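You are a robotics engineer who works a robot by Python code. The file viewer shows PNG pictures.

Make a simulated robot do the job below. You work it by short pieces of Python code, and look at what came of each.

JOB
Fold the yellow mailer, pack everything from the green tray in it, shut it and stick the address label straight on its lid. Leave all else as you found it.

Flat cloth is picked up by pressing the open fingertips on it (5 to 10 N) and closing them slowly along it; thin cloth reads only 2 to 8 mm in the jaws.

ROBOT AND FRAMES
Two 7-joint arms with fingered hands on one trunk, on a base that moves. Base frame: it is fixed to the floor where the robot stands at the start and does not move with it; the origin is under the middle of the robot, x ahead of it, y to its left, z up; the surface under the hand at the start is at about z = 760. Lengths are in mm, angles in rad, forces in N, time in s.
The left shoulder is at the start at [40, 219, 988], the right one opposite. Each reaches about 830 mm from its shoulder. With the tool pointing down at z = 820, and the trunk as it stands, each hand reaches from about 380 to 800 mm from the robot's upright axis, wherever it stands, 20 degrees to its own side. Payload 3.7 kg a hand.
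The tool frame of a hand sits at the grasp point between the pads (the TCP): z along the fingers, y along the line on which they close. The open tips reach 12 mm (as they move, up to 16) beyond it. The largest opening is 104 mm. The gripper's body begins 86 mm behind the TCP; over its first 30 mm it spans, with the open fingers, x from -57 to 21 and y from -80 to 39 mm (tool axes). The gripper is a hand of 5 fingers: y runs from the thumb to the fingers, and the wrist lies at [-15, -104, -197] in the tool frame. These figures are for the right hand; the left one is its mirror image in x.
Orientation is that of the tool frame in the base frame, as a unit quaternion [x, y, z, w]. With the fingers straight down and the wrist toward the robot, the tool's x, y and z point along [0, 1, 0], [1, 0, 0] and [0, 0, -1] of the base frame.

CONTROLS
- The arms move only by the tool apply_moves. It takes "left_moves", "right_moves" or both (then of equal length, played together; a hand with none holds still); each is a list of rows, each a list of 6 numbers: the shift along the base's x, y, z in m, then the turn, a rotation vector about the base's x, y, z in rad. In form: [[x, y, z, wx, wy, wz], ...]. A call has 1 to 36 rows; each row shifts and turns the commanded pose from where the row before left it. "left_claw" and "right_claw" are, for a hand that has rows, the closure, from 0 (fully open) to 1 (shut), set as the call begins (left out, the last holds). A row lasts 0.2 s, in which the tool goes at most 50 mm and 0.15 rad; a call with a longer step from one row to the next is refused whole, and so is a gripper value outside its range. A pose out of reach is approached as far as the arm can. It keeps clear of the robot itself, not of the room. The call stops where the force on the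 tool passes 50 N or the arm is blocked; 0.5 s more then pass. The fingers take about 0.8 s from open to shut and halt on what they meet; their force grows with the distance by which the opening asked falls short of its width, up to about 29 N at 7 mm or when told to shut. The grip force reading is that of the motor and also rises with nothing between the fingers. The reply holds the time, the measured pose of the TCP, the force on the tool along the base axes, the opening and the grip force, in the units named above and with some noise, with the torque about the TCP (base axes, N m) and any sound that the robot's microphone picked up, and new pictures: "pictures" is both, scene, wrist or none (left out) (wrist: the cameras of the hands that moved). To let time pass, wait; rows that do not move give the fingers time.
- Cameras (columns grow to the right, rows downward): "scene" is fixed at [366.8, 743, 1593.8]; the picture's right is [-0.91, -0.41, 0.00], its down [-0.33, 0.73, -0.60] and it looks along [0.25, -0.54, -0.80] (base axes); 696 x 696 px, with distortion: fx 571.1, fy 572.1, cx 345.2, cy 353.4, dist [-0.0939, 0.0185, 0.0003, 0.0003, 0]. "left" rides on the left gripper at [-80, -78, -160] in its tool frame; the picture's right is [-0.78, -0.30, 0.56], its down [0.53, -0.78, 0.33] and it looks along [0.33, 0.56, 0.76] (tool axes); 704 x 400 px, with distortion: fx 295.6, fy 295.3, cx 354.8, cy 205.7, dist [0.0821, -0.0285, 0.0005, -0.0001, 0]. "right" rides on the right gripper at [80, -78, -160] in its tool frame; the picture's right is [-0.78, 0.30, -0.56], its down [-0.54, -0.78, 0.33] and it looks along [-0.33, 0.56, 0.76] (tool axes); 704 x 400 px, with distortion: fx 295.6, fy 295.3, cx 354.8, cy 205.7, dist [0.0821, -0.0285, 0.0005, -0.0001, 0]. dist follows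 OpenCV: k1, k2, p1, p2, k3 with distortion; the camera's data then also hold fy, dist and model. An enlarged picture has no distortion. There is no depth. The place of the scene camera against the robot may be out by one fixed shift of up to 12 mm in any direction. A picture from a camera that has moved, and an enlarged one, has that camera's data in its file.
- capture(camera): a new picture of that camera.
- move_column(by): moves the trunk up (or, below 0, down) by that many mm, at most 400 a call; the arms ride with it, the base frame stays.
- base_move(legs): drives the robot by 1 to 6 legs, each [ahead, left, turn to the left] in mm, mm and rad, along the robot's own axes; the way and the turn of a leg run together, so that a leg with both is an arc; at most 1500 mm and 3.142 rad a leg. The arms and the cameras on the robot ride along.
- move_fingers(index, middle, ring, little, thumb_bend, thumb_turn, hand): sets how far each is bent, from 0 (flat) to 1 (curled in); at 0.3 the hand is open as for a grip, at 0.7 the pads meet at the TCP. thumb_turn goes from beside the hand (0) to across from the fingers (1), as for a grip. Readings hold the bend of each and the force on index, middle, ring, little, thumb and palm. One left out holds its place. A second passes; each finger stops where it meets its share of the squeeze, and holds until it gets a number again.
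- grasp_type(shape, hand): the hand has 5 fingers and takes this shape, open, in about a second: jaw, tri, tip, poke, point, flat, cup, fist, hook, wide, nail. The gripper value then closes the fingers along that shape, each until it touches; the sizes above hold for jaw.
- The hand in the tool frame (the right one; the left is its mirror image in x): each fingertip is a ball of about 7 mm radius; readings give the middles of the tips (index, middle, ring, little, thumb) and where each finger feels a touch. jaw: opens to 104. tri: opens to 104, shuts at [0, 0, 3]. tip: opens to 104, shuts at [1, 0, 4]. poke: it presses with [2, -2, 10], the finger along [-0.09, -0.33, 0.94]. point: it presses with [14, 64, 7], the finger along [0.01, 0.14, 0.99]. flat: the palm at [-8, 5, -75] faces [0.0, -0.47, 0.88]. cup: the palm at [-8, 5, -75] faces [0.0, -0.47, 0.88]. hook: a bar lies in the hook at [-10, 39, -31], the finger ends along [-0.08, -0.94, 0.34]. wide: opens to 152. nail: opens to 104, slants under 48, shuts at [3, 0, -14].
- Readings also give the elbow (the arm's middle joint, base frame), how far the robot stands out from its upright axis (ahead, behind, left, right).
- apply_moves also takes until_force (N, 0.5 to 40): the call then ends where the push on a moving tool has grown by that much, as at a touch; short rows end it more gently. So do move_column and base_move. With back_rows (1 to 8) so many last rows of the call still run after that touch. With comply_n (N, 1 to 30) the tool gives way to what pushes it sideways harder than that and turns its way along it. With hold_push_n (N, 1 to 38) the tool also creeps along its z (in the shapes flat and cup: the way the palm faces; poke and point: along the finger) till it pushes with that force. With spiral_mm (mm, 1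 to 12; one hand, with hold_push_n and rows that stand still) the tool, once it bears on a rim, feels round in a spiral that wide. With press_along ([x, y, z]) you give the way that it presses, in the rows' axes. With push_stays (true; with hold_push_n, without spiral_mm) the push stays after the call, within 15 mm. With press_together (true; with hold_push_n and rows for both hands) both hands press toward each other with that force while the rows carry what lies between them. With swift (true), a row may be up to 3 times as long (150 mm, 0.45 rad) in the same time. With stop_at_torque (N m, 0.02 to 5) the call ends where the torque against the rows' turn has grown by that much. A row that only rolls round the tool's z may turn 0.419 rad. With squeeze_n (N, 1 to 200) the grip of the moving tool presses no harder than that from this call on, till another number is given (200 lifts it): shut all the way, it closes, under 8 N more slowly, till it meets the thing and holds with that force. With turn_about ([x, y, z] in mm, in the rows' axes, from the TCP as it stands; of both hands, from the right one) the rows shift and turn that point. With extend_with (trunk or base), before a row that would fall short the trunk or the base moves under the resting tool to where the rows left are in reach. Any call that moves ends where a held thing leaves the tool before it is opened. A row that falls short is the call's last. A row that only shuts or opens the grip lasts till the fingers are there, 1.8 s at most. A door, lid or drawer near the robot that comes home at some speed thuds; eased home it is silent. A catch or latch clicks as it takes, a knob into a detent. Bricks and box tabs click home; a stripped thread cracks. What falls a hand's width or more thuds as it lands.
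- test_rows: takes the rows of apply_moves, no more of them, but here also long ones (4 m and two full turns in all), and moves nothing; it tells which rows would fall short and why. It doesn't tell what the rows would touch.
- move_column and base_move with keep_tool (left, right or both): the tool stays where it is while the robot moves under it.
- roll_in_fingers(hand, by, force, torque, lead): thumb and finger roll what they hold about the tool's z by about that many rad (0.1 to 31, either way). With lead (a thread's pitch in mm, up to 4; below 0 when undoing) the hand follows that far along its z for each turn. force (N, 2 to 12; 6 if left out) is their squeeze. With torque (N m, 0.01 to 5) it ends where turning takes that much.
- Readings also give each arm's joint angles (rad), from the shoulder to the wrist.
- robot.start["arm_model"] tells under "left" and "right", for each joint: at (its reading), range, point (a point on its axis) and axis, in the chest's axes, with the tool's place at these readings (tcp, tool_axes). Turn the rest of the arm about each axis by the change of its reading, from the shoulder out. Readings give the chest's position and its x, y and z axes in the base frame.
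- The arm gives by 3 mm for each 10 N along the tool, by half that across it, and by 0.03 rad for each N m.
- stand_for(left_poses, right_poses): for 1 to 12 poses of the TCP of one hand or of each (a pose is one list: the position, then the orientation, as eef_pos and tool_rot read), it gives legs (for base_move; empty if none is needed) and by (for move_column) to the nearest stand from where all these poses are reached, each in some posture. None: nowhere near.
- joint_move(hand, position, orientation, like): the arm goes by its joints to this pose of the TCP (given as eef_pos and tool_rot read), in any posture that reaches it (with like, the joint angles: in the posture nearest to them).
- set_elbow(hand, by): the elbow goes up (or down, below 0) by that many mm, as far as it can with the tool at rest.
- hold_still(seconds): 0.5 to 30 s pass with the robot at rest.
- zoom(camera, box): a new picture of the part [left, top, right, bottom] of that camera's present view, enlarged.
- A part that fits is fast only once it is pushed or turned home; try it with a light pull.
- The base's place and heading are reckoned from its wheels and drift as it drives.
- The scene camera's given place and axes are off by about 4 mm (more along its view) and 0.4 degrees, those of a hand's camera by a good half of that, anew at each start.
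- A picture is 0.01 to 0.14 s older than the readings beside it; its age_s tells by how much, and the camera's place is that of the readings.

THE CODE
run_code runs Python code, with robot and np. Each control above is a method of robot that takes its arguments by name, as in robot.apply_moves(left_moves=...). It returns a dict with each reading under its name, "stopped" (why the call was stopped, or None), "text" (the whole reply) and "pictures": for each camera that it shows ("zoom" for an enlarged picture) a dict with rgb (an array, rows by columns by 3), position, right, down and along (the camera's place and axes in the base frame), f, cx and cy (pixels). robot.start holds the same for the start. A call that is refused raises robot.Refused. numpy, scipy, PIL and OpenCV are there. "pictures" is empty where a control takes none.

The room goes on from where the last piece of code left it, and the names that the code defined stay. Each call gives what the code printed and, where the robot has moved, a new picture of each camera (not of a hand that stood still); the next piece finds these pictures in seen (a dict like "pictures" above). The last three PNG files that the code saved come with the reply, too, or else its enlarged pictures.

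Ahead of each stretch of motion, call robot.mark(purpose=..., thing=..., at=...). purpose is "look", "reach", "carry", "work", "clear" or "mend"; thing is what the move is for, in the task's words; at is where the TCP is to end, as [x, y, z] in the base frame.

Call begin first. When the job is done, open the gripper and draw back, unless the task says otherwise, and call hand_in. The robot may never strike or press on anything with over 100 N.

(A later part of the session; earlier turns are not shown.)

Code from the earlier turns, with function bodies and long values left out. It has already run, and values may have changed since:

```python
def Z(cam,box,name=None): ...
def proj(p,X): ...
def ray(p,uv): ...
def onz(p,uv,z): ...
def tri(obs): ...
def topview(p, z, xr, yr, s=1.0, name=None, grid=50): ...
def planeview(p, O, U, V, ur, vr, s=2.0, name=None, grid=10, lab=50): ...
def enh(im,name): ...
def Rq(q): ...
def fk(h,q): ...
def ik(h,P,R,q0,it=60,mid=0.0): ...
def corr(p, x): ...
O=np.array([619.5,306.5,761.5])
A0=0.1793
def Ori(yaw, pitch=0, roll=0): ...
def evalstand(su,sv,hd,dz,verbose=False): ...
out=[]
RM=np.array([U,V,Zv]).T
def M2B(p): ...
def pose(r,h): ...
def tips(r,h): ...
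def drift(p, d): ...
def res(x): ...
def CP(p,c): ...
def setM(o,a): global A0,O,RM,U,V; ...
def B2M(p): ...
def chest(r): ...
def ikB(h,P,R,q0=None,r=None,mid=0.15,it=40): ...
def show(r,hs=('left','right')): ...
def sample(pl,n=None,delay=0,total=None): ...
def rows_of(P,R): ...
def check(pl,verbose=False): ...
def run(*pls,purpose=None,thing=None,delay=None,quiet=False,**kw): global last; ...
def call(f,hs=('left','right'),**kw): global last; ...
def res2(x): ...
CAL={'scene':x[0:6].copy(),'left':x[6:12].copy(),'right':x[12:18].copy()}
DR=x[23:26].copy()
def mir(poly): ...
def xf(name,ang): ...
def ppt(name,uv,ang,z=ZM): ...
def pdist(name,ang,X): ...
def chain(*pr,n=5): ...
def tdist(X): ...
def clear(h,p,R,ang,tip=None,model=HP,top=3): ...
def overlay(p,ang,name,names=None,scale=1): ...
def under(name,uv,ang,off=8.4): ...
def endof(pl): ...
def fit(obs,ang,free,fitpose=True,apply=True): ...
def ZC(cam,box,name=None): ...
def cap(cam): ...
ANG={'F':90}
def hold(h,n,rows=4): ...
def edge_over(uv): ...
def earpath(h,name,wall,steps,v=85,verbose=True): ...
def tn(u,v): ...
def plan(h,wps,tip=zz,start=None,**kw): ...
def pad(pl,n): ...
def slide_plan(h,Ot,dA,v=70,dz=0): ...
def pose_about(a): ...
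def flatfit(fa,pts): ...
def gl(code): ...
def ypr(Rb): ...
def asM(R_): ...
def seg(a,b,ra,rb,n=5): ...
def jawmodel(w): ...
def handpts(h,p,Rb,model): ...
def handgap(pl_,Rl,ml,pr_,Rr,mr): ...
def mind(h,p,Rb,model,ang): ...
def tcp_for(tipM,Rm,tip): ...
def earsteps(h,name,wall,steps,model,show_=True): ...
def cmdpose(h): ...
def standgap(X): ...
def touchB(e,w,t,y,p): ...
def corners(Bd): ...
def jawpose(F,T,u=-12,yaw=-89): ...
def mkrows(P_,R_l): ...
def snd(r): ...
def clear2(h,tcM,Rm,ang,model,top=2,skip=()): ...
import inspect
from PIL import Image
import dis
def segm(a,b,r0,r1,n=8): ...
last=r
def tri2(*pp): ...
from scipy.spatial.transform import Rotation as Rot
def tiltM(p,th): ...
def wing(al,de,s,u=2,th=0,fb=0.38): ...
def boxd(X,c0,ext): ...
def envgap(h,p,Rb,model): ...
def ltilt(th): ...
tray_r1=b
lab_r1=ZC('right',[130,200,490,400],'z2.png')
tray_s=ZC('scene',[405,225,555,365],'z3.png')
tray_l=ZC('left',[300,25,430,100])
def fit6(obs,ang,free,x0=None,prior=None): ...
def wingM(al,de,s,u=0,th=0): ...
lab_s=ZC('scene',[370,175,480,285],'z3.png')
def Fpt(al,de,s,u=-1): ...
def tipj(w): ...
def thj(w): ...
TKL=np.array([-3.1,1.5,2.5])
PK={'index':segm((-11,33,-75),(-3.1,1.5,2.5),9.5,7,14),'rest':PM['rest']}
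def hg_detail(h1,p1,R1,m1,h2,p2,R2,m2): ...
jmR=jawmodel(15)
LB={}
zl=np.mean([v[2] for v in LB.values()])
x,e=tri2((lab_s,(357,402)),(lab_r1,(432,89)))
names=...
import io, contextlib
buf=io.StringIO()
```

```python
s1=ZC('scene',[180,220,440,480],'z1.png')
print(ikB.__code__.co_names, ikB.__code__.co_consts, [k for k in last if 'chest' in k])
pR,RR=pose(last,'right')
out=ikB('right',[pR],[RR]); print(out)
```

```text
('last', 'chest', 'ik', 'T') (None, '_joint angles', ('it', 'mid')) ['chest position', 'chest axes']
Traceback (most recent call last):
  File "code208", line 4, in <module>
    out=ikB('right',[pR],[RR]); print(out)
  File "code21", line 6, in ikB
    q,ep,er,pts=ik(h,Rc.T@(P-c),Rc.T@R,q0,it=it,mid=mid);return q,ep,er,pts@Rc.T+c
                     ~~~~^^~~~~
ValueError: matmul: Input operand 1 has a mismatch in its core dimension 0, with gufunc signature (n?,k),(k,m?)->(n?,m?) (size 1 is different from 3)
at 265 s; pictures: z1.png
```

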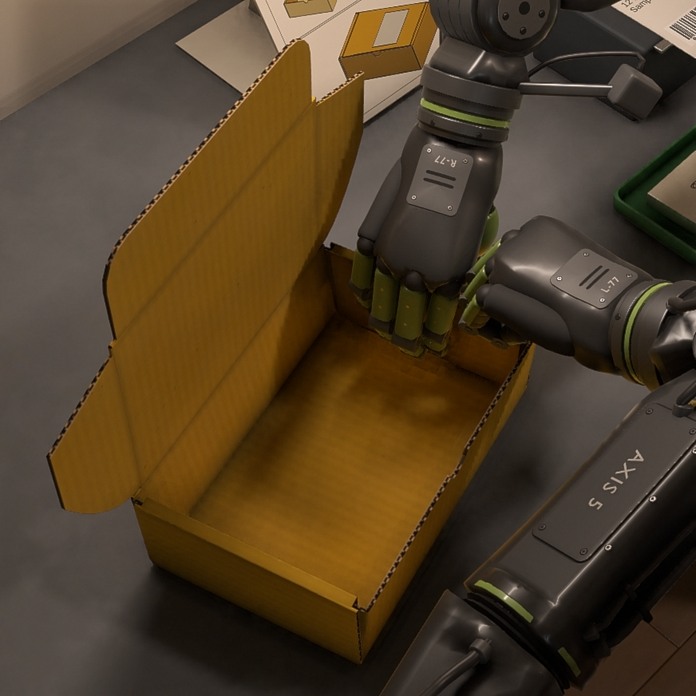

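```python
obs=[(s1,'oL',(-75.4,115.1),-2.6,(360,664)),
(s1,'oL',(75.4,115.1),-2.6,(152,563)),
(s1,'oL',(75.4,183.5),-2.6,(134,501)),
(s1,'F',(-142,112.4),-1.3,(364,614)),
(s1,'F',(-142,-112.4),-1.3,(530,344)),
(s1,'B',(142.3,-112.4),-1.3,(324,247)),
(s1,'lid',(286.6,105.1),-1.3,(110,347)),
(s1,'lid',(286.6,-105.1),-1.3,(314,103)),
(s1,'dL',(260,163.4),-1.3,(49,456)),
(s1,'dR',(260,-163.4),-1.3,(362,73)),
]
r_=fit(obs,ANG,['F','B','lid','dL','dR'],True,True)
print(O,np.degrees(A0),{k:round(v,1) for k,v in ANG.items()})
def Rzd(a): return Rot.from_euler('z',a,degrees=True).as_matrix()
def fake(x,y,hd,z=984):
    r=dict(last); Rc=Rot.from_euler('z',hd).as_matrix()
    r['chest position']=list(np.array([x,y,z])+Rc@np.array([-6,1.5,0])); r['chest axes']=Rc.T.tolist(); return r
def reach(h,poses,r,q0=None):
    out=[]; rng=np.array(robot.start['arm_model'][h]['range'])
    for nm,p,Rb in poses:
        best=None
        seeds=[np.array(last[h+'_joint angles']),np.array(robot.start['arm_model'][h]['at']),np.array([1.7,0.4,-1.6,2.1,0.7,-1.3,1.5])]
        for q in seeds:
            q,ep,er,pts=ikB(h,np.array(p,float),Rb,q,r,it=120)
            mg=np.minimum(q-rng[:,0],rng[:,1]-q).min()
            if np.max(ep)<1 and (best is None or mg>best[0]): best=(mg,q,pts[3][2])
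        out.append('%s %s'%(nm,'X' if best is None else '%.2f(z%d)'%(best[0],best[2])))
    print(h,' | '.join(out))
On=np.array([583,202,762.6]); Rn=Rzd(-19.7)
def NB(p): return On+Rn@np.array(p,float)
posesR=[('cards',(497,-61,772),Ori(-17.7,0,0)),('black',(435,4,775),Ori(-15,0,0)),('stamp',(402,-65,775),Ori(39.8,0,0)),('orange',(398,-144,775),Ori(0,0,0)),
('box',NB((-3,40,15)),Rn@Ori(0,0,0)),('boxhi',NB((-3,0,110)),Rn@Ori(0,0,0)),('flap0',NB((88,-150,155)),Rn@Ori(65,38,0)),('flap1',NB((-10,-114,90)),Rn@Ori(65,38,0)),
('tuck',NB((-70,-30,210)),Rn@Ori(0,25,0)),('label',(546,-151,833),Ori(-19.7,58,0)),('place',NB((-45,0,90)),Rn@Ori(0,58,0))]
posesL=[('park',NB((-70,240,140)),Rn@Ori(-55,30,0)),('flap0',NB((88,150,155)),Rn@Ori(-65,38,0)),('flap1',NB((-10,114,90)),Rn@Ori(-65,38,0)),('prop',NB((-20,85,140)),Rn@Ori(-30,75,0)),('press',NB((40,0,75)),Rn@Ori(-70,20,0))]
for st_ in [(55,235,-0.17),(85,250,-0.3),(40,190,-0.1)]:
    print(st_); fr=fake(*st_); reach('right',posesR,fr); reach('left',posesL,fr)
```

```text
shift(M) [10.4  5.3  0. ] turn deg -6.37 {'F': 86.4, 'B': 84.8, 'lid': 8.7, 'dL': 0.3, 'dR': -1.8} res mm [-1.1  2.2 -0.9 -0.5 -0.4  2.7 -1.3 -0.6  4.3 -5.7  0.3 -0.8 -1.5  1.5  1.5 -1.7 -1.   1.9  0.3 -0.7]
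[643.5 281.8 762.6] -3.453313395767773 {'F': 86.4, 'eFL': 90, 'B': 84.8, 'lid': 8.7, 'eBL': 90, 'dL': 0.3, 'oL': 90.3, 'bL': 85, 'iL': 95, 'eFR': 85.2, 'eBR': 85.6, 'oR': 90, 'bR': 85, 'iR': 95, 'dR': -1.8, 'tuck': 0}
(55, 235, -0.17)
right cards 0.45(z961) | black 0.19(z981) | stamp 0.35(z959) | orange 0.26(z975) | box 0.35(z995) | boxhi 0.47(z1080) | flap0 0.92(z885) | flap1 0.51(z919) | tuck 0.46(z1203) | label 0.38(z828) | place 0.25(z715)
left park 0.63(z882) | flap0 0.47(z932) | flap1 1.10(z956) | prop 0.52(z789) | press 0.76(z889)
(85, 250, -0.3)
right cards 0.46(z959) | black 0.19(z980) | stamp 0.38(z949) | orange 0.30(z965) | box 0.28(z998) | boxhi 0.40(z1085) | flap0 0.94(z874) | flap1 0.52(z1012) | tuck 0.43(z1208) | label 0.40(z785) | place 0.22(z709)
left park 0.62(z854) | flap0 0.59(z877) | flap1 0.82(z961) | prop 0.31(z915) | press 0.89(z886)
(40, 190, -0.1)
right cards 0.43(z969) | black 0.20(z996) | stamp 0.28(z957) | orange 0.17(z972) | box 0.28(z990) | boxhi 0.41(z1076) | flap0 0.86(z909) | flap1 0.48(z908) | tuck 0.39(z1201) | label 0.33(z819) | place 0.18(z729)
left park 0.50(z894) | flap0 X | flap1 0.93(z952) | prop 0.65(z845) | press 0.67(z897)
at 265 s; pictures: none, as the robot has not moved
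```

```python
pc,Rc=cmdpose('left'); t0=B2M(pc+Rc@TKL); y0=ypr(Rc); print(t0,y0)
park=B2M(np.array([598,451,902.])); 
wpsL=[((t0[0]-5,t0[1]+2,96),Ori(*y0),110),((-95,-60,122),Ori(-22,25,0),220),((-90,60,138),Ori(-42,27,0),240),(park,Ori(-71,30,0),200)]
plL=plan('left',wpsL,tip=TKL,spline=True)
check(plL)
P,Rr=sample(plL); pR,RR=pose(last,'right')
for p_,R_ in zip(P,Rr):
    Rb=R_.as_matrix(); print(B2M(p_+Rb@TKL), mind('left',p_,Rb,PK,ANG), hg_detail('left',p_,Rb,PK,'right',pR,RR,jmR)[0])
r=run(plL,purpose='clear',thing="mailer's right side wall")
print(snd(r))
```

```text
[ -58.  -112.7   59.5] [-14.1  25.    0.4]
left rows 12 margin 0.03 err 0.0 elbow z 912
every row is in reach
left fingertips at the last pose, as now bent (base frame): [[599.0, 452.0, 901.0], [602.0, 483.0, 942.0], [615.0, 494.0, 948.0], [625.0, 502.0, 953.0], [588.0, 475.0, 937.0]]
[ -58.  -112.7   59.5] index/bR -7 index/eFR -7 index/oR -7 11.4
[ -58.9 -113.5   74.7] index/bR -1 index/oR -1 index/iR 0 10.3
[ -62.4 -111.3   94.4] index/bR 19 index/iR 19 index/oR 19 12.4
[-75.1 -95.5 111.6] index/F 37 index/bR 38 index/iR 38 33.0
[-94.3 -61.7 121.7] index/F 49 index/bR 67 index/iR 67 61.8
[-103.5  -21.2  128.8] index/F 59 index/bR 103 index/iR 103 90.2
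[-100.2   19.8  134.4] index/F 63 index/iL 106 index/bL 106 117.6
[-91.3  55.5 137.7] index/F 64 index/bL 82 index/iL 82 143.2
[-83.6  81.1 139.1] index/F 65 index/iL 69 index/bL 69 163.7
[-75.7 106.1 139.7] index/bL 64 index/iL 64 index/oL 65 185.1
[-67.5 131.  139.7] index/oL 66 index/bL 66 index/iL 67 207.4
[-59.6 154.5 139.5] index/oL 74 index/bL 74 index/iL 77 229.4
[-55.6 166.2 139.4] index/oL 80 index/bL 80 index/iL 84 240.6
t 267.7 stopped None
left tcpM [-54.  168.4 143.2] F(M) [ 0.4 -0.6 -0.2] w 0.1 ff [0.0, 0.1, 0.1, 0.1, 0.0, 0.0] q [1.159, 1.019, -0.895, 1.752, 2.258, -1.089, -0.873] idxM [-55.4 166.5 139.9]
>> left joints allow a turn about the tool's z of: [2.443, -4.014]
[]
at 268 s; pictures: scene, left
```

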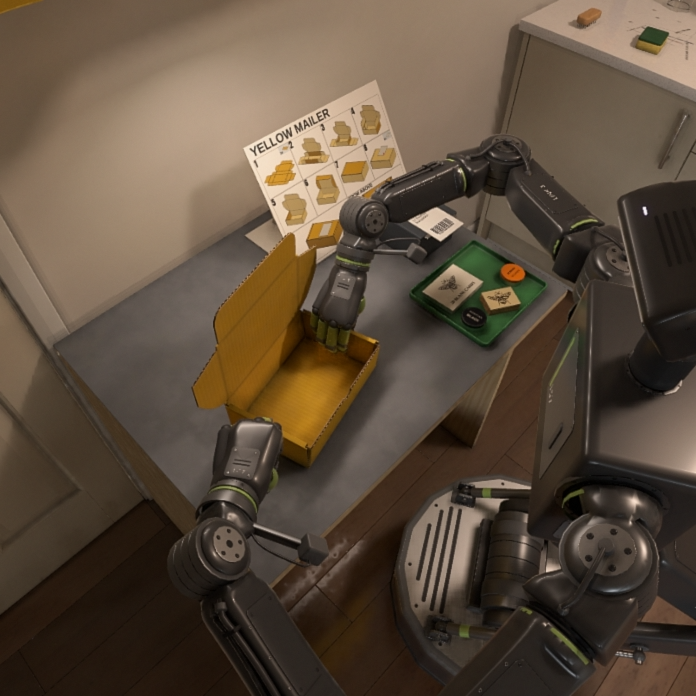

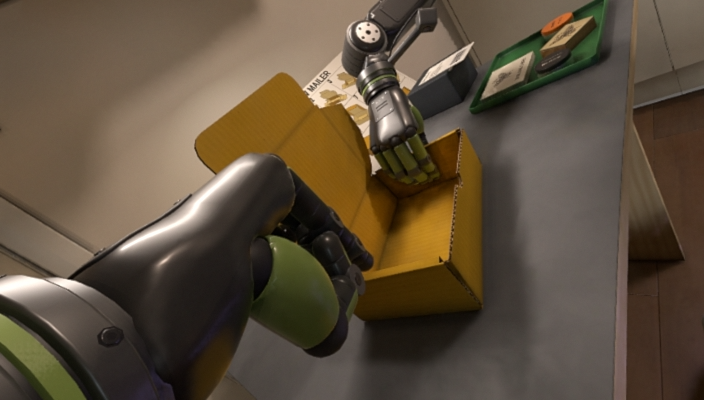

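```python
pre_sR=ZC('scene',[300,250,400,350]); pre_sL=ZC('scene',[200,410,340,550]); pre_l=ZC('left',[400,0,640,135]); pre_r=ZC('right',[180,0,540,300])
pre_state=dict(last)
robot.mark(purpose='reach',thing='things in the green tray (stand farther back for them)',at=np.round(pose(last,'right')[0],1).tolist())
r=call('base_move',legs=[[-105,0,-0.447]],keep_tool='both')
print([l for l in r['text'].split('\n') if l.startswith(('robot x','stands','chest','heard','stopped'))])
post_sR=ZC('scene',[300,250,400,350],'z1.png'); post_sL=ZC('scene',[200,410,340,550]); post_l=ZC('left',[400,0,640,135],'z2.png')
```

```text
t 271.8 stopped None
left tcpM [-56.7 168.2 142.6] F(M) [ 0.9  1.  -0.1] w 0.1 ff [0.1, 0.0, 0.0, 0.0, 0.0, 0.0] q [0.922, 1.536, -0.784, 1.686, 2.539, -1.0, -1.094] idxM [-58.1 166.4 139.3]
right tcpM [ -11.7 -117.1   26.1] F(M) [-0.8 -0.4 -0.4] w 8.9 ff [15.8, 5.0, 1.9, 0.1, 22.5, 0.0] q [1.534, -0.143, -1.45, 0.401, 2.128, -1.461, -1.412] idxM [ -14.9 -103.9   23.4]
['robot x, y, heading: [64.0, 250.7, -0.307]', 'stands out: [669.0, 427.0, 598.0, 278.0]', 'chest position: [67.6, 253.0, 989.4]', 'chest axes: [[0.955, -0.2967, -0.0016], [0.2967, 0.955, -0.0026], [0.0023, 0.002, 1.0]]']
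at 272 s; pictures: scene, z1.png, z2.png
```

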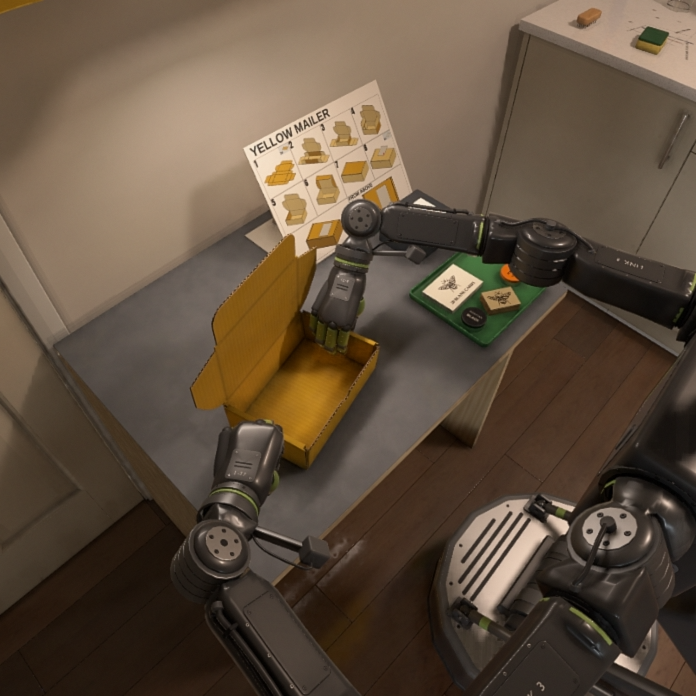

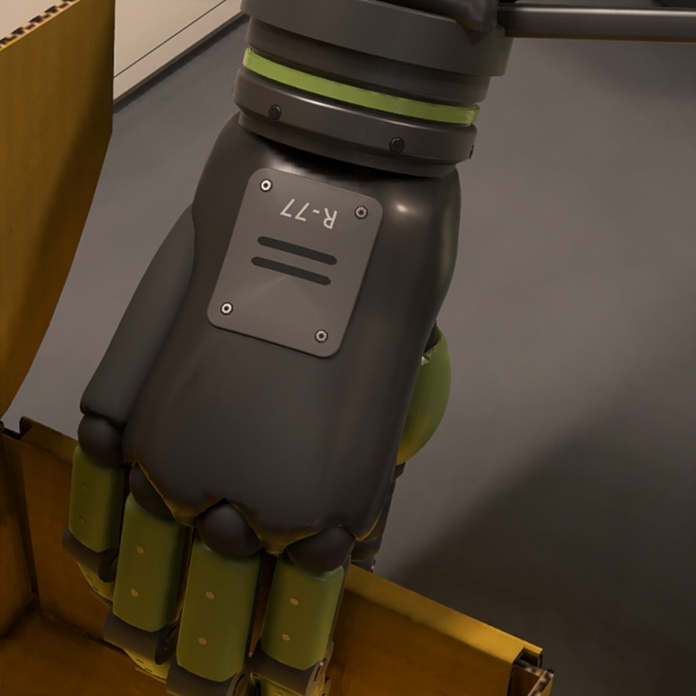

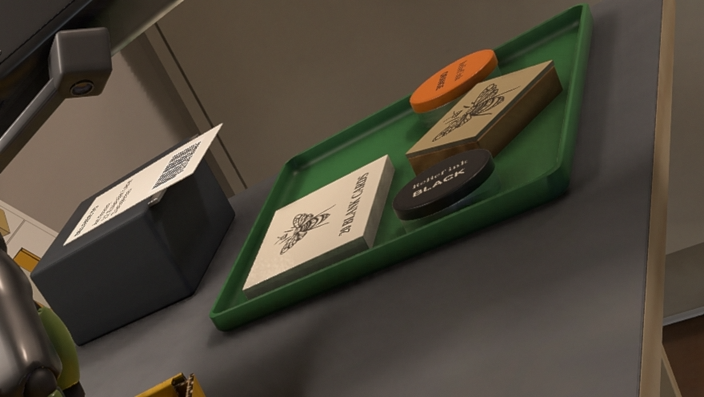

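```python
import cv2
def shift_px(pa,pb,box):
    x0,y0,x1,y1=box
    A=cv2.cvtColor(pa['rgb'],cv2.COLOR_RGB2GRAY); Bq=cv2.cvtColor(pb['rgb'],cv2.COLOR_RGB2GRAY)
    res=cv2.matchTemplate(Bq,A[y0:y1,x0:x1],cv2.TM_CCOEFF_NORMED); _,mx,_,loc=cv2.minMaxLoc(res)
    x,y=loc; dx=0.5*(res[y,x-1]-res[y,x+1])/(res[y,x-1]-2*res[y,x]+res[y,x+1]); dy=0.5*(res[y-1,x]-res[y+1,x])/(res[y-1,x]-2*res[y,x]+res[y+1,x])
    c0=np.array([(x0+x1)/2,(y0+y1)/2]); return c0,c0+np.array([x+dx-x0,y+dy-y0]),mx
rows=[]
for h,pa,pb,tp in [('right',pre_sR,post_sR,(-10,5,-118)),('left',pre_sL,post_sL,(10,5,-118))]:
    p0_,R0_=pose(pre_state,h); p1_,R1_=pose(last,h)
    X0=p0_+R0_@np.array(tp,float); X1=p1_+R1_@np.array(tp,float)
    px=np.array(proj(pa,X0)).reshape(-1)[:2]; bx=(int(px[0]-70),int(px[1]-70),int(px[0]+70),int(px[1]+70))
    c0_,c1_,mx=shift_px(pa,pb,bx)
    T0=onz(pa,c0_,X0[2])[0]; T1=onz(pb,c1_,X1[2])[0]
    print(h,px,round(mx,2),'true shift',T1-T0,'read shift',X1-X0,'drift',(X1-X0)-(T1-T0),'at',X1)
    rows.append((X1,(X1-X0)-(T1-T0)))
# direction check with the left camera on the tray
for bx in [(260,190,380,270),(410,60,540,150),(70,140,200,220)]:
    c0_,c1_,mx=shift_px(pre_l,post_l,bx); z=775 if bx[0]>200 else 833
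    a0=onz(pre_l,c0_,z)[0]; a1=onz(post_l,c1_,z)[0]; print(round(mx,2),a0,a1-a0)
```

```text
right [283.3 325.9] 0.99 true shift [-0.   3.6  0.2] read shift [-1.4 -1.   0.2] drift [-1.3 -4.6  0. ] at [635.4 165.4 906.8]
left [244.7 184.6] 0.97 true shift [-2.4  1.9 -0.6] read shift [-2.1  0.1 -0.6] drift [ 0.3 -1.8  0. ] at [ 592.6  508.5 1009.9]
0.87 [501.6 -40.5 775. ] [-5.2 -4.7  0. ]
0.95 [404.1 -88.7 775. ] [-5.1 -5.1  0. ]
0.98 [ 599.1 -191.9  833. ] [-5.7 -7.7  0. ]
at 272 s; pictures: none, as the robot has not moved
```

```python
dinc=np.array([-1.0,-4.0,-0.007])
def upd(X,d=dinc):
    X=np.array(X,float); c0=np.array([600,300,0.]); return Rot.from_euler('z',d[2]).as_matrix()@(X-c0)+c0+np.array([d[0],d[1],0])
DR=DR+dinc
IT={'cards':dict(c=upd((497,-60.7,775)),a=-17.7-0.4,w=73,l=104),
    'stamp':dict(c=upd((401.6,-64.9,782.5)),a=39.8-0.4,w=63.3,l=46),
    'black':dict(c=upd((435.5,3.5,782.3)),r=24.5),'orange':dict(c=upd((398.1,-144.1,782.3)),r=24.8)}
LB={k:upd(v) for k,v in LB.items() if len(k)==2}
tray_d=drift(tray_s,dinc)
def topimg(p,z,x0,x1,y0,y1,s):
    xs=np.arange(x1,x0,-1/s); ys=np.arange(y1,y0,-1/s)
    Xg,Yg=np.meshgrid(xs,ys,indexing='ij'); Pts=np.c_[Xg.ravel(),Yg.ravel(),np.full(Xg.size,z)]
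    uv=np.array(proj(p,Pts)).reshape(-1,2).astype(np.float32)
    return cv2.remap(p['rgb'],uv[:,0].reshape(Xg.shape),uv[:,1].reshape(Xg.shape),cv2.INTER_LINEAR)
x0,x1,y0,y1,s=300,600,-240,80,3
im=topimg(tray_d,775.5,x0,x1,y0,y1,s); im=np.ascontiguousarray(np.clip((im/200.0)**0.7*255,0,255).astype(np.uint8))
def tp(X): return (int((y1-X[1])*s),int((x1-X[0])*s))
def rect(c,a,w,l):
    e=np.array([np.cos(np.radians(a)),np.sin(np.radians(a)),0]); f=np.array([-e[1],e[0],0]); return [c+e*w/2*i+f*l/2*j for i,j in [(1,1),(1,-1),(-1,-1),(-1,1)]]
for k,v in IT.items():
    if 'r' in v: cv2.circle(im,tp(v['c']),int(v['r']*s),(255,0,0),1)
    else: cv2.polylines(im,[np.array([tp(q) for q in rect(v['c'],v['a'],v['w'],v['l'])])],True,(255,0,0),1)
def drawtips(c,yaw,w,col):
    Rb=Ori(yaw,0,0)
    for t,rr in [((6,w/2+7,4),7),((-11,w/2+7,4),7),((-27,w/2+8,0),7),((-42,w/2+8,-14),7),((0,-w/2-8,3),8)]:
        cv2.circle(im,tp(c+Rb@np.array(t,float)),rr*s,col,1)
drawtips(IT['cards']['c'],-18,83,(0,0,255)); drawtips(IT['black']['c'],-15,62,(255,255,0)); drawtips(IT['stamp']['c'],39.4,75,(0,255,255)); drawtips(IT['orange']['c'],5,62,(255,0,255))
Image.fromarray(im).save('z1.png'); print(IT)
```

```text
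{'cards': {'c': array([493.5, -64. , 775. ]), 'a': -18.099999999999998, 'w': 73, 'l': 104}, 'stamp': {'c': array([398.1, -67.5, 782.5]), 'a': 39.4, 'w': 63.3, 'l': 46}, 'black': {'c': array([432.4,   0.7, 782.3]), 'r': 24.5}, 'orange': {'c': array([ 394. , -146.7,  782.3]), 'r': 24.8}}
at 272 s; pictures: z1.png
```

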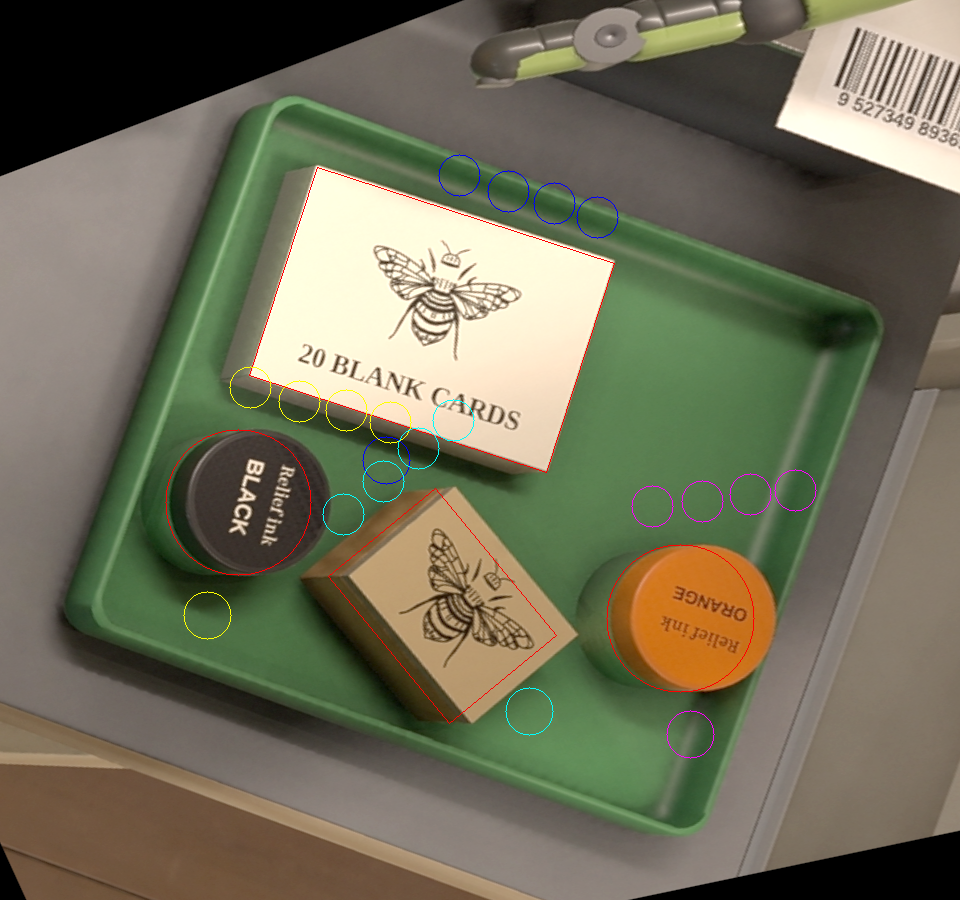

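```python
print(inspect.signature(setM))
setM(np.array([642.1,280.8,762.6]),np.radians(-3.5)); print(O,np.degrees(A0))
pc,Rc=cmdpose('right'); pM=B2M(pc); RMh=RM.T@Rc; print(pM,ypr(Rc))
O0=O.copy(); a0=np.degrees(A0); O1=np.array([585,205,762.6]); a1=-19.7
Ps=[];Rs=[]
for f in [0,0.08,0.22,0.39,0.57,0.75,0.89,0.97,1.0]:
    Rf=Rzd(a0+(a1-a0)*f); Ps.append(O0+(O1-O0)*f+Rf@pM); Rs.append(Rf@RMh)
rows=mkrows(Ps,Rs); print(np.round(rows,3)[:3], len(rows))
print(robot.test_rows(right_moves=rows)['text'][:300])
robot.mark(purpose='carry',thing='mailer (draw it nearer the tray)',at=np.round(Ps[-1],1).tolist())
r=call('apply_moves',right_moves=rows)
setM(O1,np.radians(a1))
s1=ZC('scene',[220,220,460,460]); overlay(s1,ANG,'z1.png')
```

```text
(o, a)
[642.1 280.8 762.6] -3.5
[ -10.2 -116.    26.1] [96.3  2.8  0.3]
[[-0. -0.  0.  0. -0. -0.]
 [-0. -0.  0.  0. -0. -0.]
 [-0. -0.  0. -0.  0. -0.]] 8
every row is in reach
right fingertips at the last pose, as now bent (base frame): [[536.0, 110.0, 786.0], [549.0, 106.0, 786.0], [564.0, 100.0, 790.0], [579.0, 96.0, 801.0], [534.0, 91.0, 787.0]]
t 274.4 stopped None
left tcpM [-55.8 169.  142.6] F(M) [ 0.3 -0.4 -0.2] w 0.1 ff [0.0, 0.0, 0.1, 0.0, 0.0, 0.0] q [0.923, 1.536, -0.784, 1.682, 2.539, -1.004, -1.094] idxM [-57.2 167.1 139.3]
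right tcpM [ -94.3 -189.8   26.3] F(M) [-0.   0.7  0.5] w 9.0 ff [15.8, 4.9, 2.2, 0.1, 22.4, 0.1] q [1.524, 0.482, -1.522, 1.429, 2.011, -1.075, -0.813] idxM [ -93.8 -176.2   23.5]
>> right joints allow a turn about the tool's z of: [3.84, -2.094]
at 274 s; pictures: scene, right, z1.png
```

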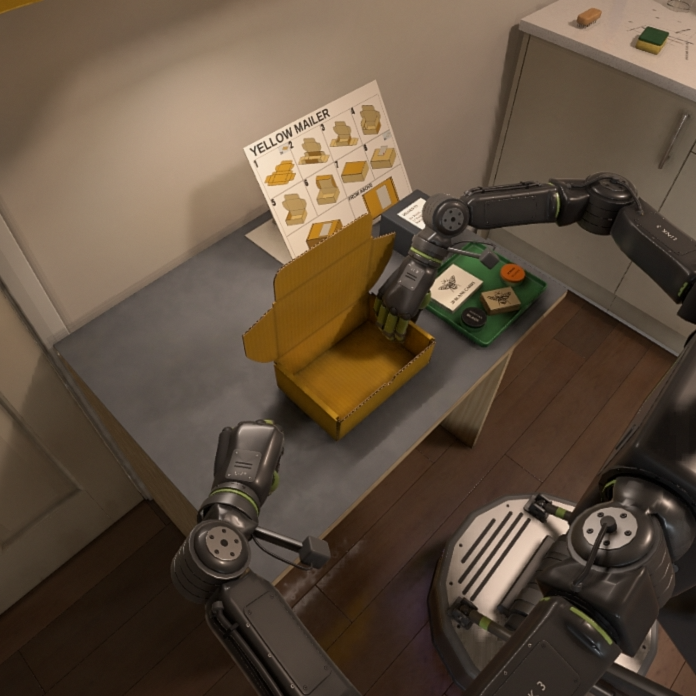

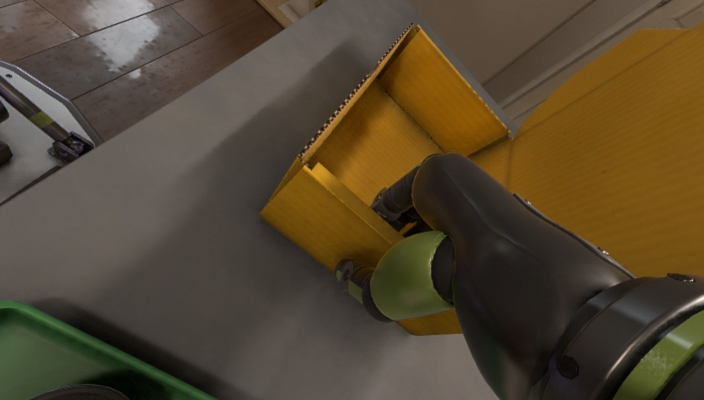

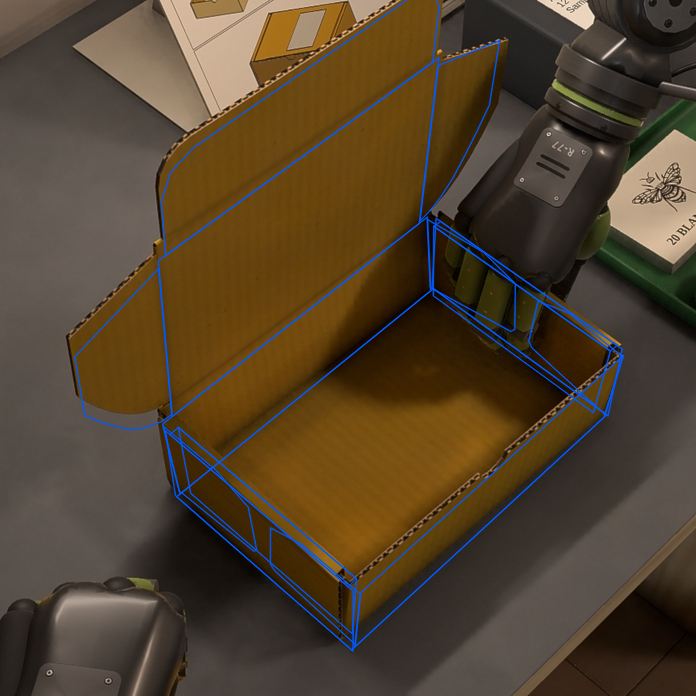

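```python
def envgap(h,p,Rb,model):
    H=handpts(h,p,Rb,model); X=H[:,:3]; rr=H[:,3]
    t=(X[:,2]-760-rr).min()
    tr=(boxd(X,upd([396.,56,760]),[(-3,187),(-3,220),(0,16)])-rr).min()
    it=(boxd(X,upd([396.,56,760]),[(10,165),(8,200),(0,23)])-rr).min()
    di=(boxd(X,upd([587.,-104,760]),[(-3,130),(-3,110),(0,72)])-rr).min()
    lb=(boxd(X,upd([548.6,-111.8,760]),[(0,115),(0,77),(70,75)])-rr).min()
    return 'table %d tray %d items %d disp %d label %d stand %d'%(t,tr,it,di,lb,standgap(H))
def BO(yaw_base,pitch=0,roll=0): return RM.T@Ori(yaw_base,pitch,roll)   # base yaw -> M matrix
pc,Rc=cmdpose('right'); p0=B2M(pc); y0=ypr(Rc); print(p0,y0)
it=IT['cards']; e=np.array([np.cos(np.radians(it['a'])),np.sin(np.radians(it['a'])),0])
g=it['c']-4.3*e; gM=B2M(g); print(gM)
wps=[(p0+np.array([0,0,5]),Ori(*y0),13),(p0+np.array([-2,0,50]),Ori(y0[0]-3,2,0),130),((-18,-128,102),Ori(72,1,0),140),((-12,-205,108),Ori(30,0,0),130),(gM+np.array([0,4,75]),BO(it['a']+4),130),(gM+np.array([0,0,40]),BO(it['a']),110)]
plR=plan('right',wps,spline=True)
check(plR)
P,Rr=sample(plR); jm84=jawmodel(84)
for p_,R_ in zip(P,Rr):
    Rb=R_.as_matrix(); print(B2M(p_), mind('right',p_,Rb,jm84,ANG), envgap('right',p_,Rb,jm84))
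gg=g.copy(); gg[2]=775.3; print('at grasp',envgap('right',gg,Ori(it['a']),jm84))
```

```text
[ -11.2 -119.    26.1] [96.2  2.7  0.1]
[   0.2 -284.2   12.4]
right rows 19 margin 0.49 err 0.0 elbow z 962
every row is in reach
right fingertips at the last pose, as now bent (base frame): [[503.0, -65.0, 812.0], [498.0, -77.0, 812.0], [490.0, -92.0, 816.0], [485.0, -106.0, 827.0], [484.0, -62.0, 814.0]]
[ -11.2 -119.    26.1] thumb/z0 16 middle/base 17 index/iR 24 table 15 tray 29 items 39 disp 119 label 115 stand 217
[ -11.2 -119.    28.6] thumb/z0 18 middle/base 20 index/bR 25 table 18 tray 30 items 39 disp 121 label 117 stand 218
[ -11.2 -119.    31.1] thumb/z0 21 middle/base 22 rest/dR 26 table 20 tray 30 items 40 disp 123 label 119 stand 219
[ -11.2 -118.8   42.6] rest/dR 26 index/iR 30 thumb/z0 33 table 32 tray 36 items 42 disp 134 label 129 stand 224
[ -12.2 -118.6   66.7] rest/dR 29 index/iR 31 index/bR 31 table 56 tray 53 items 55 disp 154 label 152 stand 235
[ -13.8 -119.4   80.9] middle/bR 32 middle/iR 32 rest/lid 33 table 71 tray 64 items 65 disp 160 label 159 stand 240
[ -15.6 -121.3   90.8] little/lid 31 rest/dR 32 middle/iR 32 table 81 tray 73 items 72 disp 166 label 164 stand 241
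[ -17.3 -125.1   98.7] little/lid 26 little/dR 30 middle/iR 32 table 89 tray 79 items 78 disp 170 label 167 stand 242
[ -18.4 -131.6  104.6] little/lid 21 little/dR 24 middle/iR 30 table 95 tray 83 items 81 disp 173 label 168 stand 241
[ -18.7 -141.3  108.1] little/dR 17 little/lid 17 middle/bR 29 table 99 tray 85 items 82 disp 174 label 167 stand 240
[ -18.1 -153.4  109.8] little/dR 13 little/lid 24 index/iR 31 table 101 tray 85 items 81 disp 166 label 164 stand 238
[ -16.8 -167.4  110. ] little/dR 10 index/oR 33 index/bR 33 table 101 tray 85 items 79 disp 146 label 159 stand 235
[ -15.1 -182.7  109.3] little/dR 12 index/oR 41 index/bR 41 table 101 tray 85 items 78 disp 125 label 136 stand 232
[ -12.9 -198.8  108.3] ring/dR 26 index/oR 56 index/bR 56 table 99 tray 84 items 77 disp 105 label 114 stand 229
[  -9.9 -219.   107.4] index/dR 33 index/bR 76 index/oR 76 table 98 tray 82 items 76 disp 85 label 90 stand 226
[  -5.9 -243.7  105.7] index/dR 51 middle/z0 97 index/eBR 103 table 97 tray 81 items 74 disp 66 label 64 stand 221
[  -2.1 -266.   100.2] index/dR 77 middle/z0 92 index/eBR 129 table 91 tray 75 items 69 disp 50 label 39 stand 216
[   0.2 -280.1   87.5] middle/z0 79 index/dR 97 index/eBR 147 table 79 tray 63 items 56 disp 44 label 19 stand 210
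[   0.5 -284.2   67. ] middle/z0 59 index/dR 106 index/oR 152 table 58 tray 42 items 36 disp 38 label 9 stand 200
[   0.2 -284.2   52.4] middle/z0 44 rest/dR 109 rest/oR 152 table 43 tray 27 items 21 disp 33 label 6 stand 193
at grasp table 4 tray -7 items -7 disp 30 label 0 stand 174
at 274 s; pictures: scene
```

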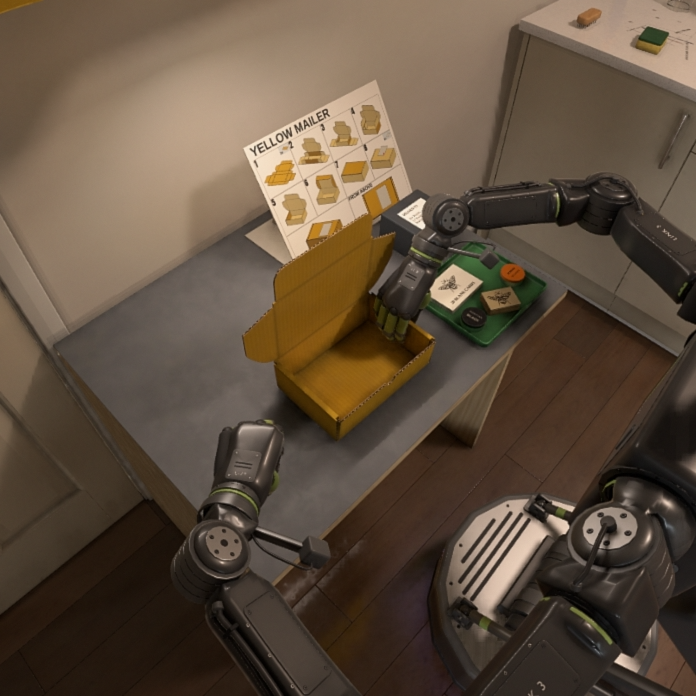

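```python
wps=[(p0+np.array([0,0,5]),Ori(*y0),13),(p0+np.array([-4,0,50]),Ori(y0[0]-3,2,0),130),((-26,-130,102),Ori(72,1,0),140),((-26,-200,108),Ori(30,0,0),130),(gM+np.array([-12,22,72]),BO(it['a']),110)]
plR=plan('right',wps,spline=True)
P,Rr=sample(plR)
for p_,R_ in list(zip(P,Rr))[8:]:
    Rb=R_.as_matrix(); print(B2M(p_), mind('right',p_,Rb,jm84,ANG), envgap('right',p_,Rb,jawmodel(104)))
r=run(plR,purpose='reach',thing='pack of cards in the green tray',right_claw=0.3)
print(snd(r))
if not r['stopped']:
    r=call('grasp_type',hs=('right',),shape='tri',hand='right'); print(r['right_fingertips'])
rc=ZC('right',[150,150,480,400],'z1.png')
s1=ZC('scene',[220,220,460,460],'z2.png')
```

```text
[ -28.  -136.5  106.1] middle/iR 29 middle/bR 29 little/lid 29 table 97 tray 82 items 77 disp 178 label 169 stand 247
[ -29.4 -147.3  109.7] little/dR 27 little/lid 28 middle/iR 30 table 101 tray 85 items 79 disp 182 label 170 stand 245
[ -29.7 -159.8  111.4] little/dR 24 index/bR 33 index/oR 33 table 102 tray 86 items 80 disp 167 label 170 stand 243
[ -29.1 -173.5  111.4] little/dR 22 index/oR 37 index/bR 37 table 103 tray 87 items 80 disp 147 label 158 stand 240
[ -27.7 -187.6  110.2] little/dR 27 index/oR 46 index/bR 46 table 101 tray 86 items 79 disp 126 label 136 stand 237
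[ -25.8 -201.5  107.7] middle/dR 39 index/oR 59 index/bR 59 table 99 tray 83 items 76 disp 106 label 114 stand 232
[ -22.6 -218.9  102.9] index/dR 44 index/bR 78 index/oR 78 table 94 tray 78 items 71 disp 85 label 88 stand 227
[ -18.9 -235.2   96.8] index/dR 55 middle/z0 88 index/eBR 97 table 88 tray 72 items 65 disp 67 label 64 stand 221
[ -14.9 -250.7   89.9] index/dR 72 middle/z0 81 index/eBR 116 table 81 tray 65 items 58 disp 53 label 43 stand 215
[ -11.8 -262.2   84.4] middle/z0 76 index/dR 87 index/eBR 131 table 76 tray 60 items 53 disp 46 label 29 stand 211
t 278.2 stopped None
right tcpM [ -10.6 -261.9   83.2] F(M) [ 0.2  0.1 -0.4] w 70.9 ff [0.0, 0.1, 0.0, 0.1, 0.1, 0.0] q [1.965, 0.799, -1.854, 2.056, 1.18, -1.257, 1.361] idxM [  32.4 -255.6   78.6]
>> right joints allow a turn about the tool's z of: [2.443, -3.665]
[]
t 279.1 stopped None
right tcpM [ -10.8 -261.5   83.4] F(M) [ 0.5 -0.5  0.2] w 95.9 ff [0.1, 0.0, 0.0, 0.0, 0.1, 0.0] q [1.965, 0.798, -1.854, 2.056, 1.18, -1.257, 1.36] idxM [  47.9 -250.3   80.7]
[[9.4, 59.0, 2.8], [-9.5, 59.2, 3.8], [-24.8, -7.3, -53.5], [-37.1, -8.5, -56.7], [-0.2, -58.9, 0.7]]
at 281 s; pictures: scene, right, z1.png, z2.png
```

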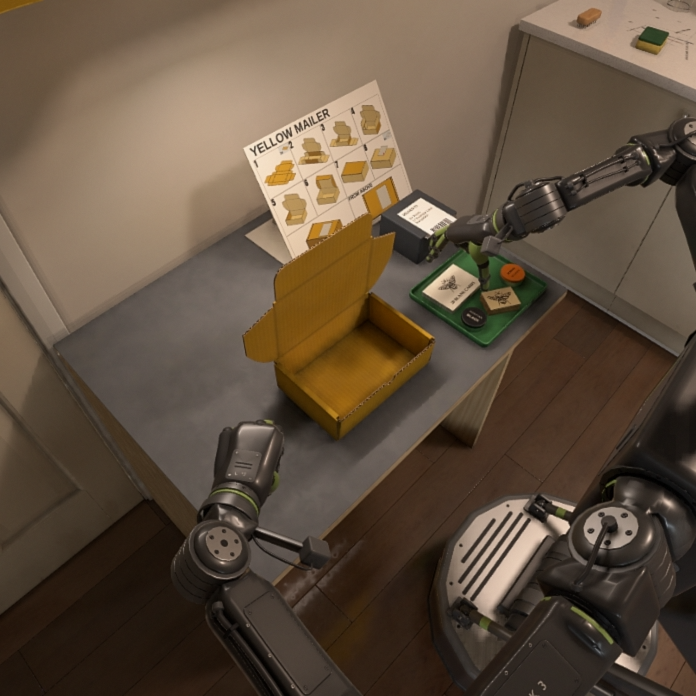

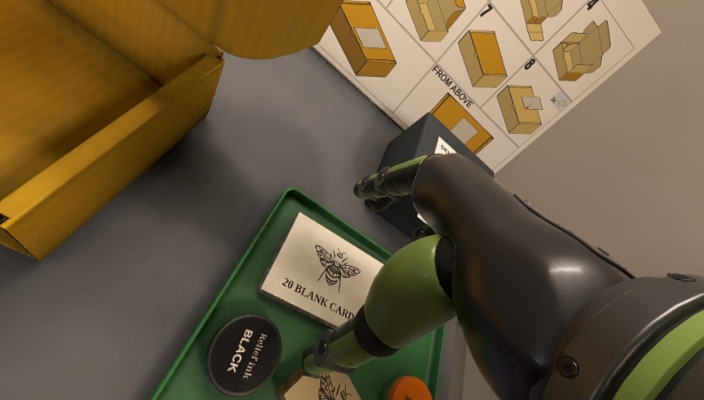

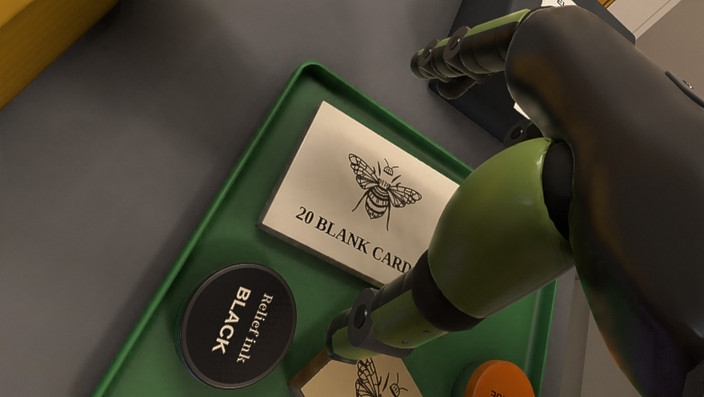

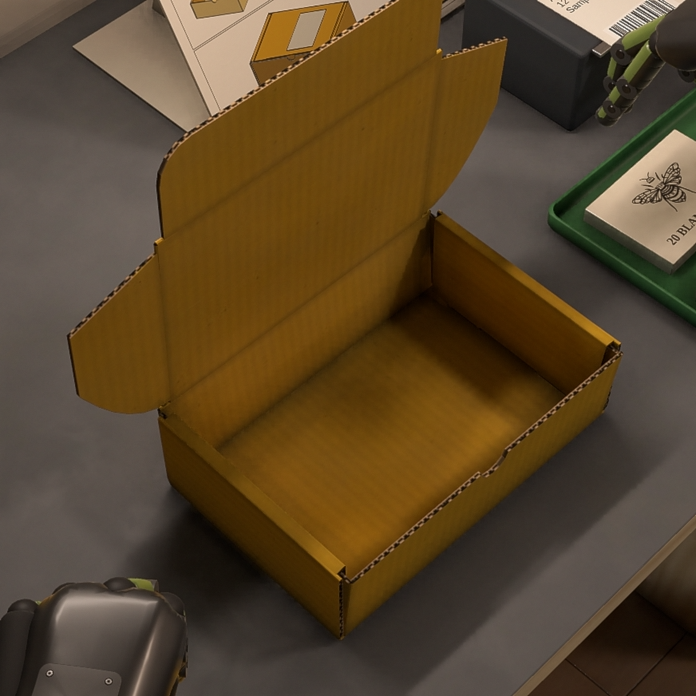

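```python
rg=ZC('right',[275,180,395,275],'z1.png')
rb=ZC('right',[0,20,260,270],'z2.png')
ts=ZC('scene',[405,225,555,365],'z3.png')
for nm,px,ps in [('D',(323,101),(78,335)),('C',(260,224),(216,423))]:
    x,e_=tri2((rc,px),(ts,ps)); print(nm,'right cam',B2M(onz(rc,np.array(px,float),775)[0]),'scene',B2M(onz(ts,np.array(ps,float),775)[0]),'tri',B2M(x),e_)
print('black',B2M(onz(rc,np.array((240,324.)),782.3)[0]),B2M(IT['black']['c']))
```

```text
D right cam [  40.2 -230.2   12.4] scene [  40.7 -230.9   12.4] tri [  40.  -230.1   13.3] [0.2, 0.2]
C right cam [ -33.6 -232.    12.4] scene [ -33.1 -232.6   12.4] tri [ -33.8 -231.7   13.6] [0.2, 0.2]
black [ -74.6 -243.2   19.7] [ -74.8 -243.8   19.7]
at 284 s; pictures: z1.png, z2.png, z3.png
```

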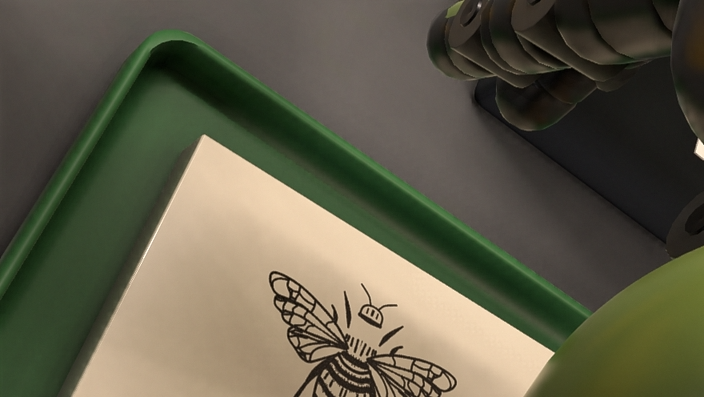

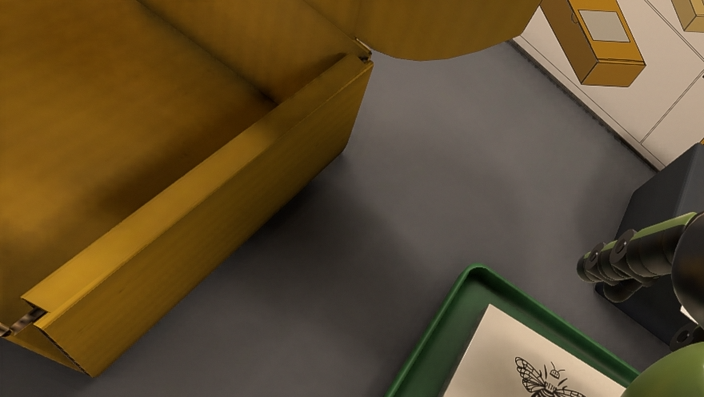

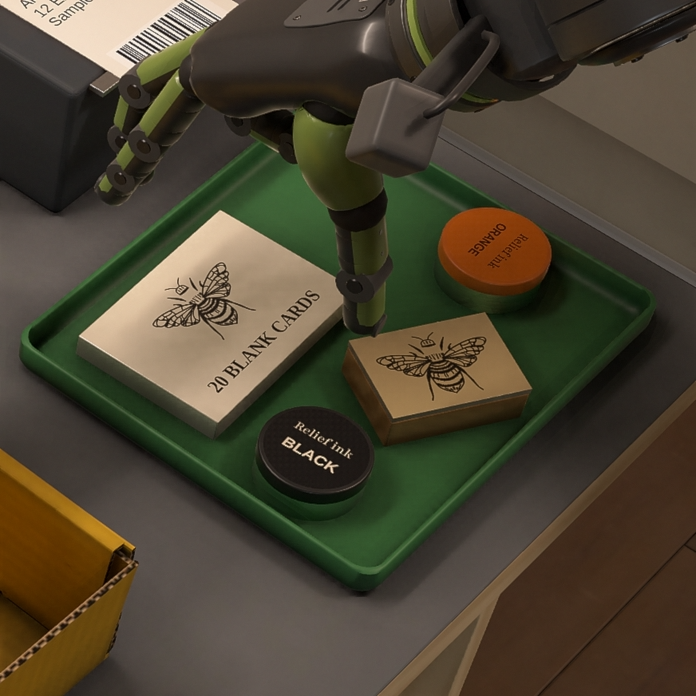

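```python
for nm,px in [('cards edge',(520,331)),('cards edge',(400,257)),('rim inner',(540,294)),('rim inner',(420,208)),('rim outer',(548,287)),('rim outer',(428,198))]:
    print(nm,B2M(onz(rg,np.array(px,float),775.3)[0]))
obs=[(s1,'oL',(-75.4,115.1),-2.6,(342,639)),
(s1,'oL',(75.4,115.1),-2.6,(168,482)),
(s1,'oL',(75.4,183.5),-2.6,(159,417)),
(s1,'F',(-142,112.4),-1.3,(348,582)),
(s1,'F',(-142,-112.4),-1.3,(620,351)),
(s1,'B',(142.3,-112.4),-1.3,(431,213)),
(s1,'lid',(286.6,105.1),-1.3,(157,241)),
(s1,'lid',(286.6,-105.1),-1.3,(440,52)),
(s1,'dL',(260,163.4),-1.3,(68,338)),
(s1,'dR',(260,-163.4),-1.3,(506,39)),
(rb,'oR',(-75.4,-115.1),-2.6,(92,377)),
(rb,'oR',(75.4,-115.1),-2.6,(345,150)),
(rb,'oR',(-75.4,-183.5),-2.6,(40,325)),
(rb,'oR',(75.4,-183.5),-2.6,(372,64)),
]
gold=M2B((0,0,0)).copy(); RM_old=RM.copy()
r_=fit(obs,ANG,['F','B','lid','dL','dR'],True,True)
print(O,np.degrees(A0),{k:round(v,1) for k,v in ANG.items()})
print(last['right_fingertips'])
```

```text
cards edge [  42.8 -320.2   12.7]
cards edge [  41.7 -284.    12.7]
rim inner [  54.6 -322.4   12.7]
rim inner [  55.8 -284.1   12.7]
rim outer [  57.6 -324.    12.7]
rim outer [  59.4 -285.1   12.7]
shift(M) [ 7.  -2.7  0. ] turn deg -1.57 {'F': 85.6, 'B': 87.8, 'lid': 4.8, 'dL': -1.0, 'dR': 0.9} res mm [-1.7  0.7  0.1  0.  -0.7 -0.2  0.3 -0.4 -0.4  0.5  0.4 -0.5 -1.8  2.6  0.2 -0.8 -0.3  0.3  0.5 -0.7  1.6  1.9  0.   0.4 -0.1  1.3 -0.1 -0.3]
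[590.6 200.1 762.6] -21.267568580718574 {'F': 85.6, 'eFL': 90, 'B': 87.8, 'lid': 4.8, 'eBL': 90, 'dL': -1.0, 'oL': 90.3, 'bL': 85, 'iL': 95, 'eFR': 85.2, 'eBR': 85.6, 'oR': 90, 'bR': 85, 'iR': 95, 'dR': 0.9, 'tuck': 0}
[[9.4, 59.0, 2.8], [-9.5, 59.2, 3.8], [-24.8, -7.3, -53.5], [-37.1, -8.5, -56.7], [-0.2, -58.9, 0.7]]
at 284 s; pictures: none, as the robot has not moved
```

```python
def topM(p,z,u0,u1,v0,v1,s):
    us=np.arange(u1,u0,-1/s); vs=np.arange(v1,v0,-1/s)
    Ug,Vg=np.meshgrid(us,vs,indexing='ij'); Pts=O+np.c_[Ug.ravel(),Vg.ravel(),np.full(Ug.size,z-O[2])]@RM.T
    uv=np.array(proj(p,Pts)).reshape(-1,2).astype(np.float32)
    return cv2.remap(p['rgb'],uv[:,0].reshape(Ug.shape),uv[:,1].reshape(Ug.shape),cv2.INTER_CUBIC)
ts2=ZC('scene',[405,240,485,320])
ims=[]
for p in (rg,ts2):
    im=topM(p,775.3,30,75,-335,-205,8); im=np.ascontiguousarray(np.clip((im/160.0)**0.6*255,0,255).astype(np.uint8))
    for u in range(30,76,5): cv2.line(im,(0,int((75-u)*8)),(14,int((75-u)*8)),(255,0,0),1); cv2.putText(im,str(u),(16,int((75-u)*8)+4),0,0.4,(255,0,0),1)
    ims.append(im)
Image.fromarray(np.vstack(ims)).save('z1.png')
print(B2M(IT['cards']['c']), B2M(np.array(rg['position'])), B2M(np.array(ts2['position'])))
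```

```text
[   5.2 -281.3   12.4] [ -93.4 -183.4  246.4] [-400.   418.8  839.1]
at 286 s; pictures: z1.png
```

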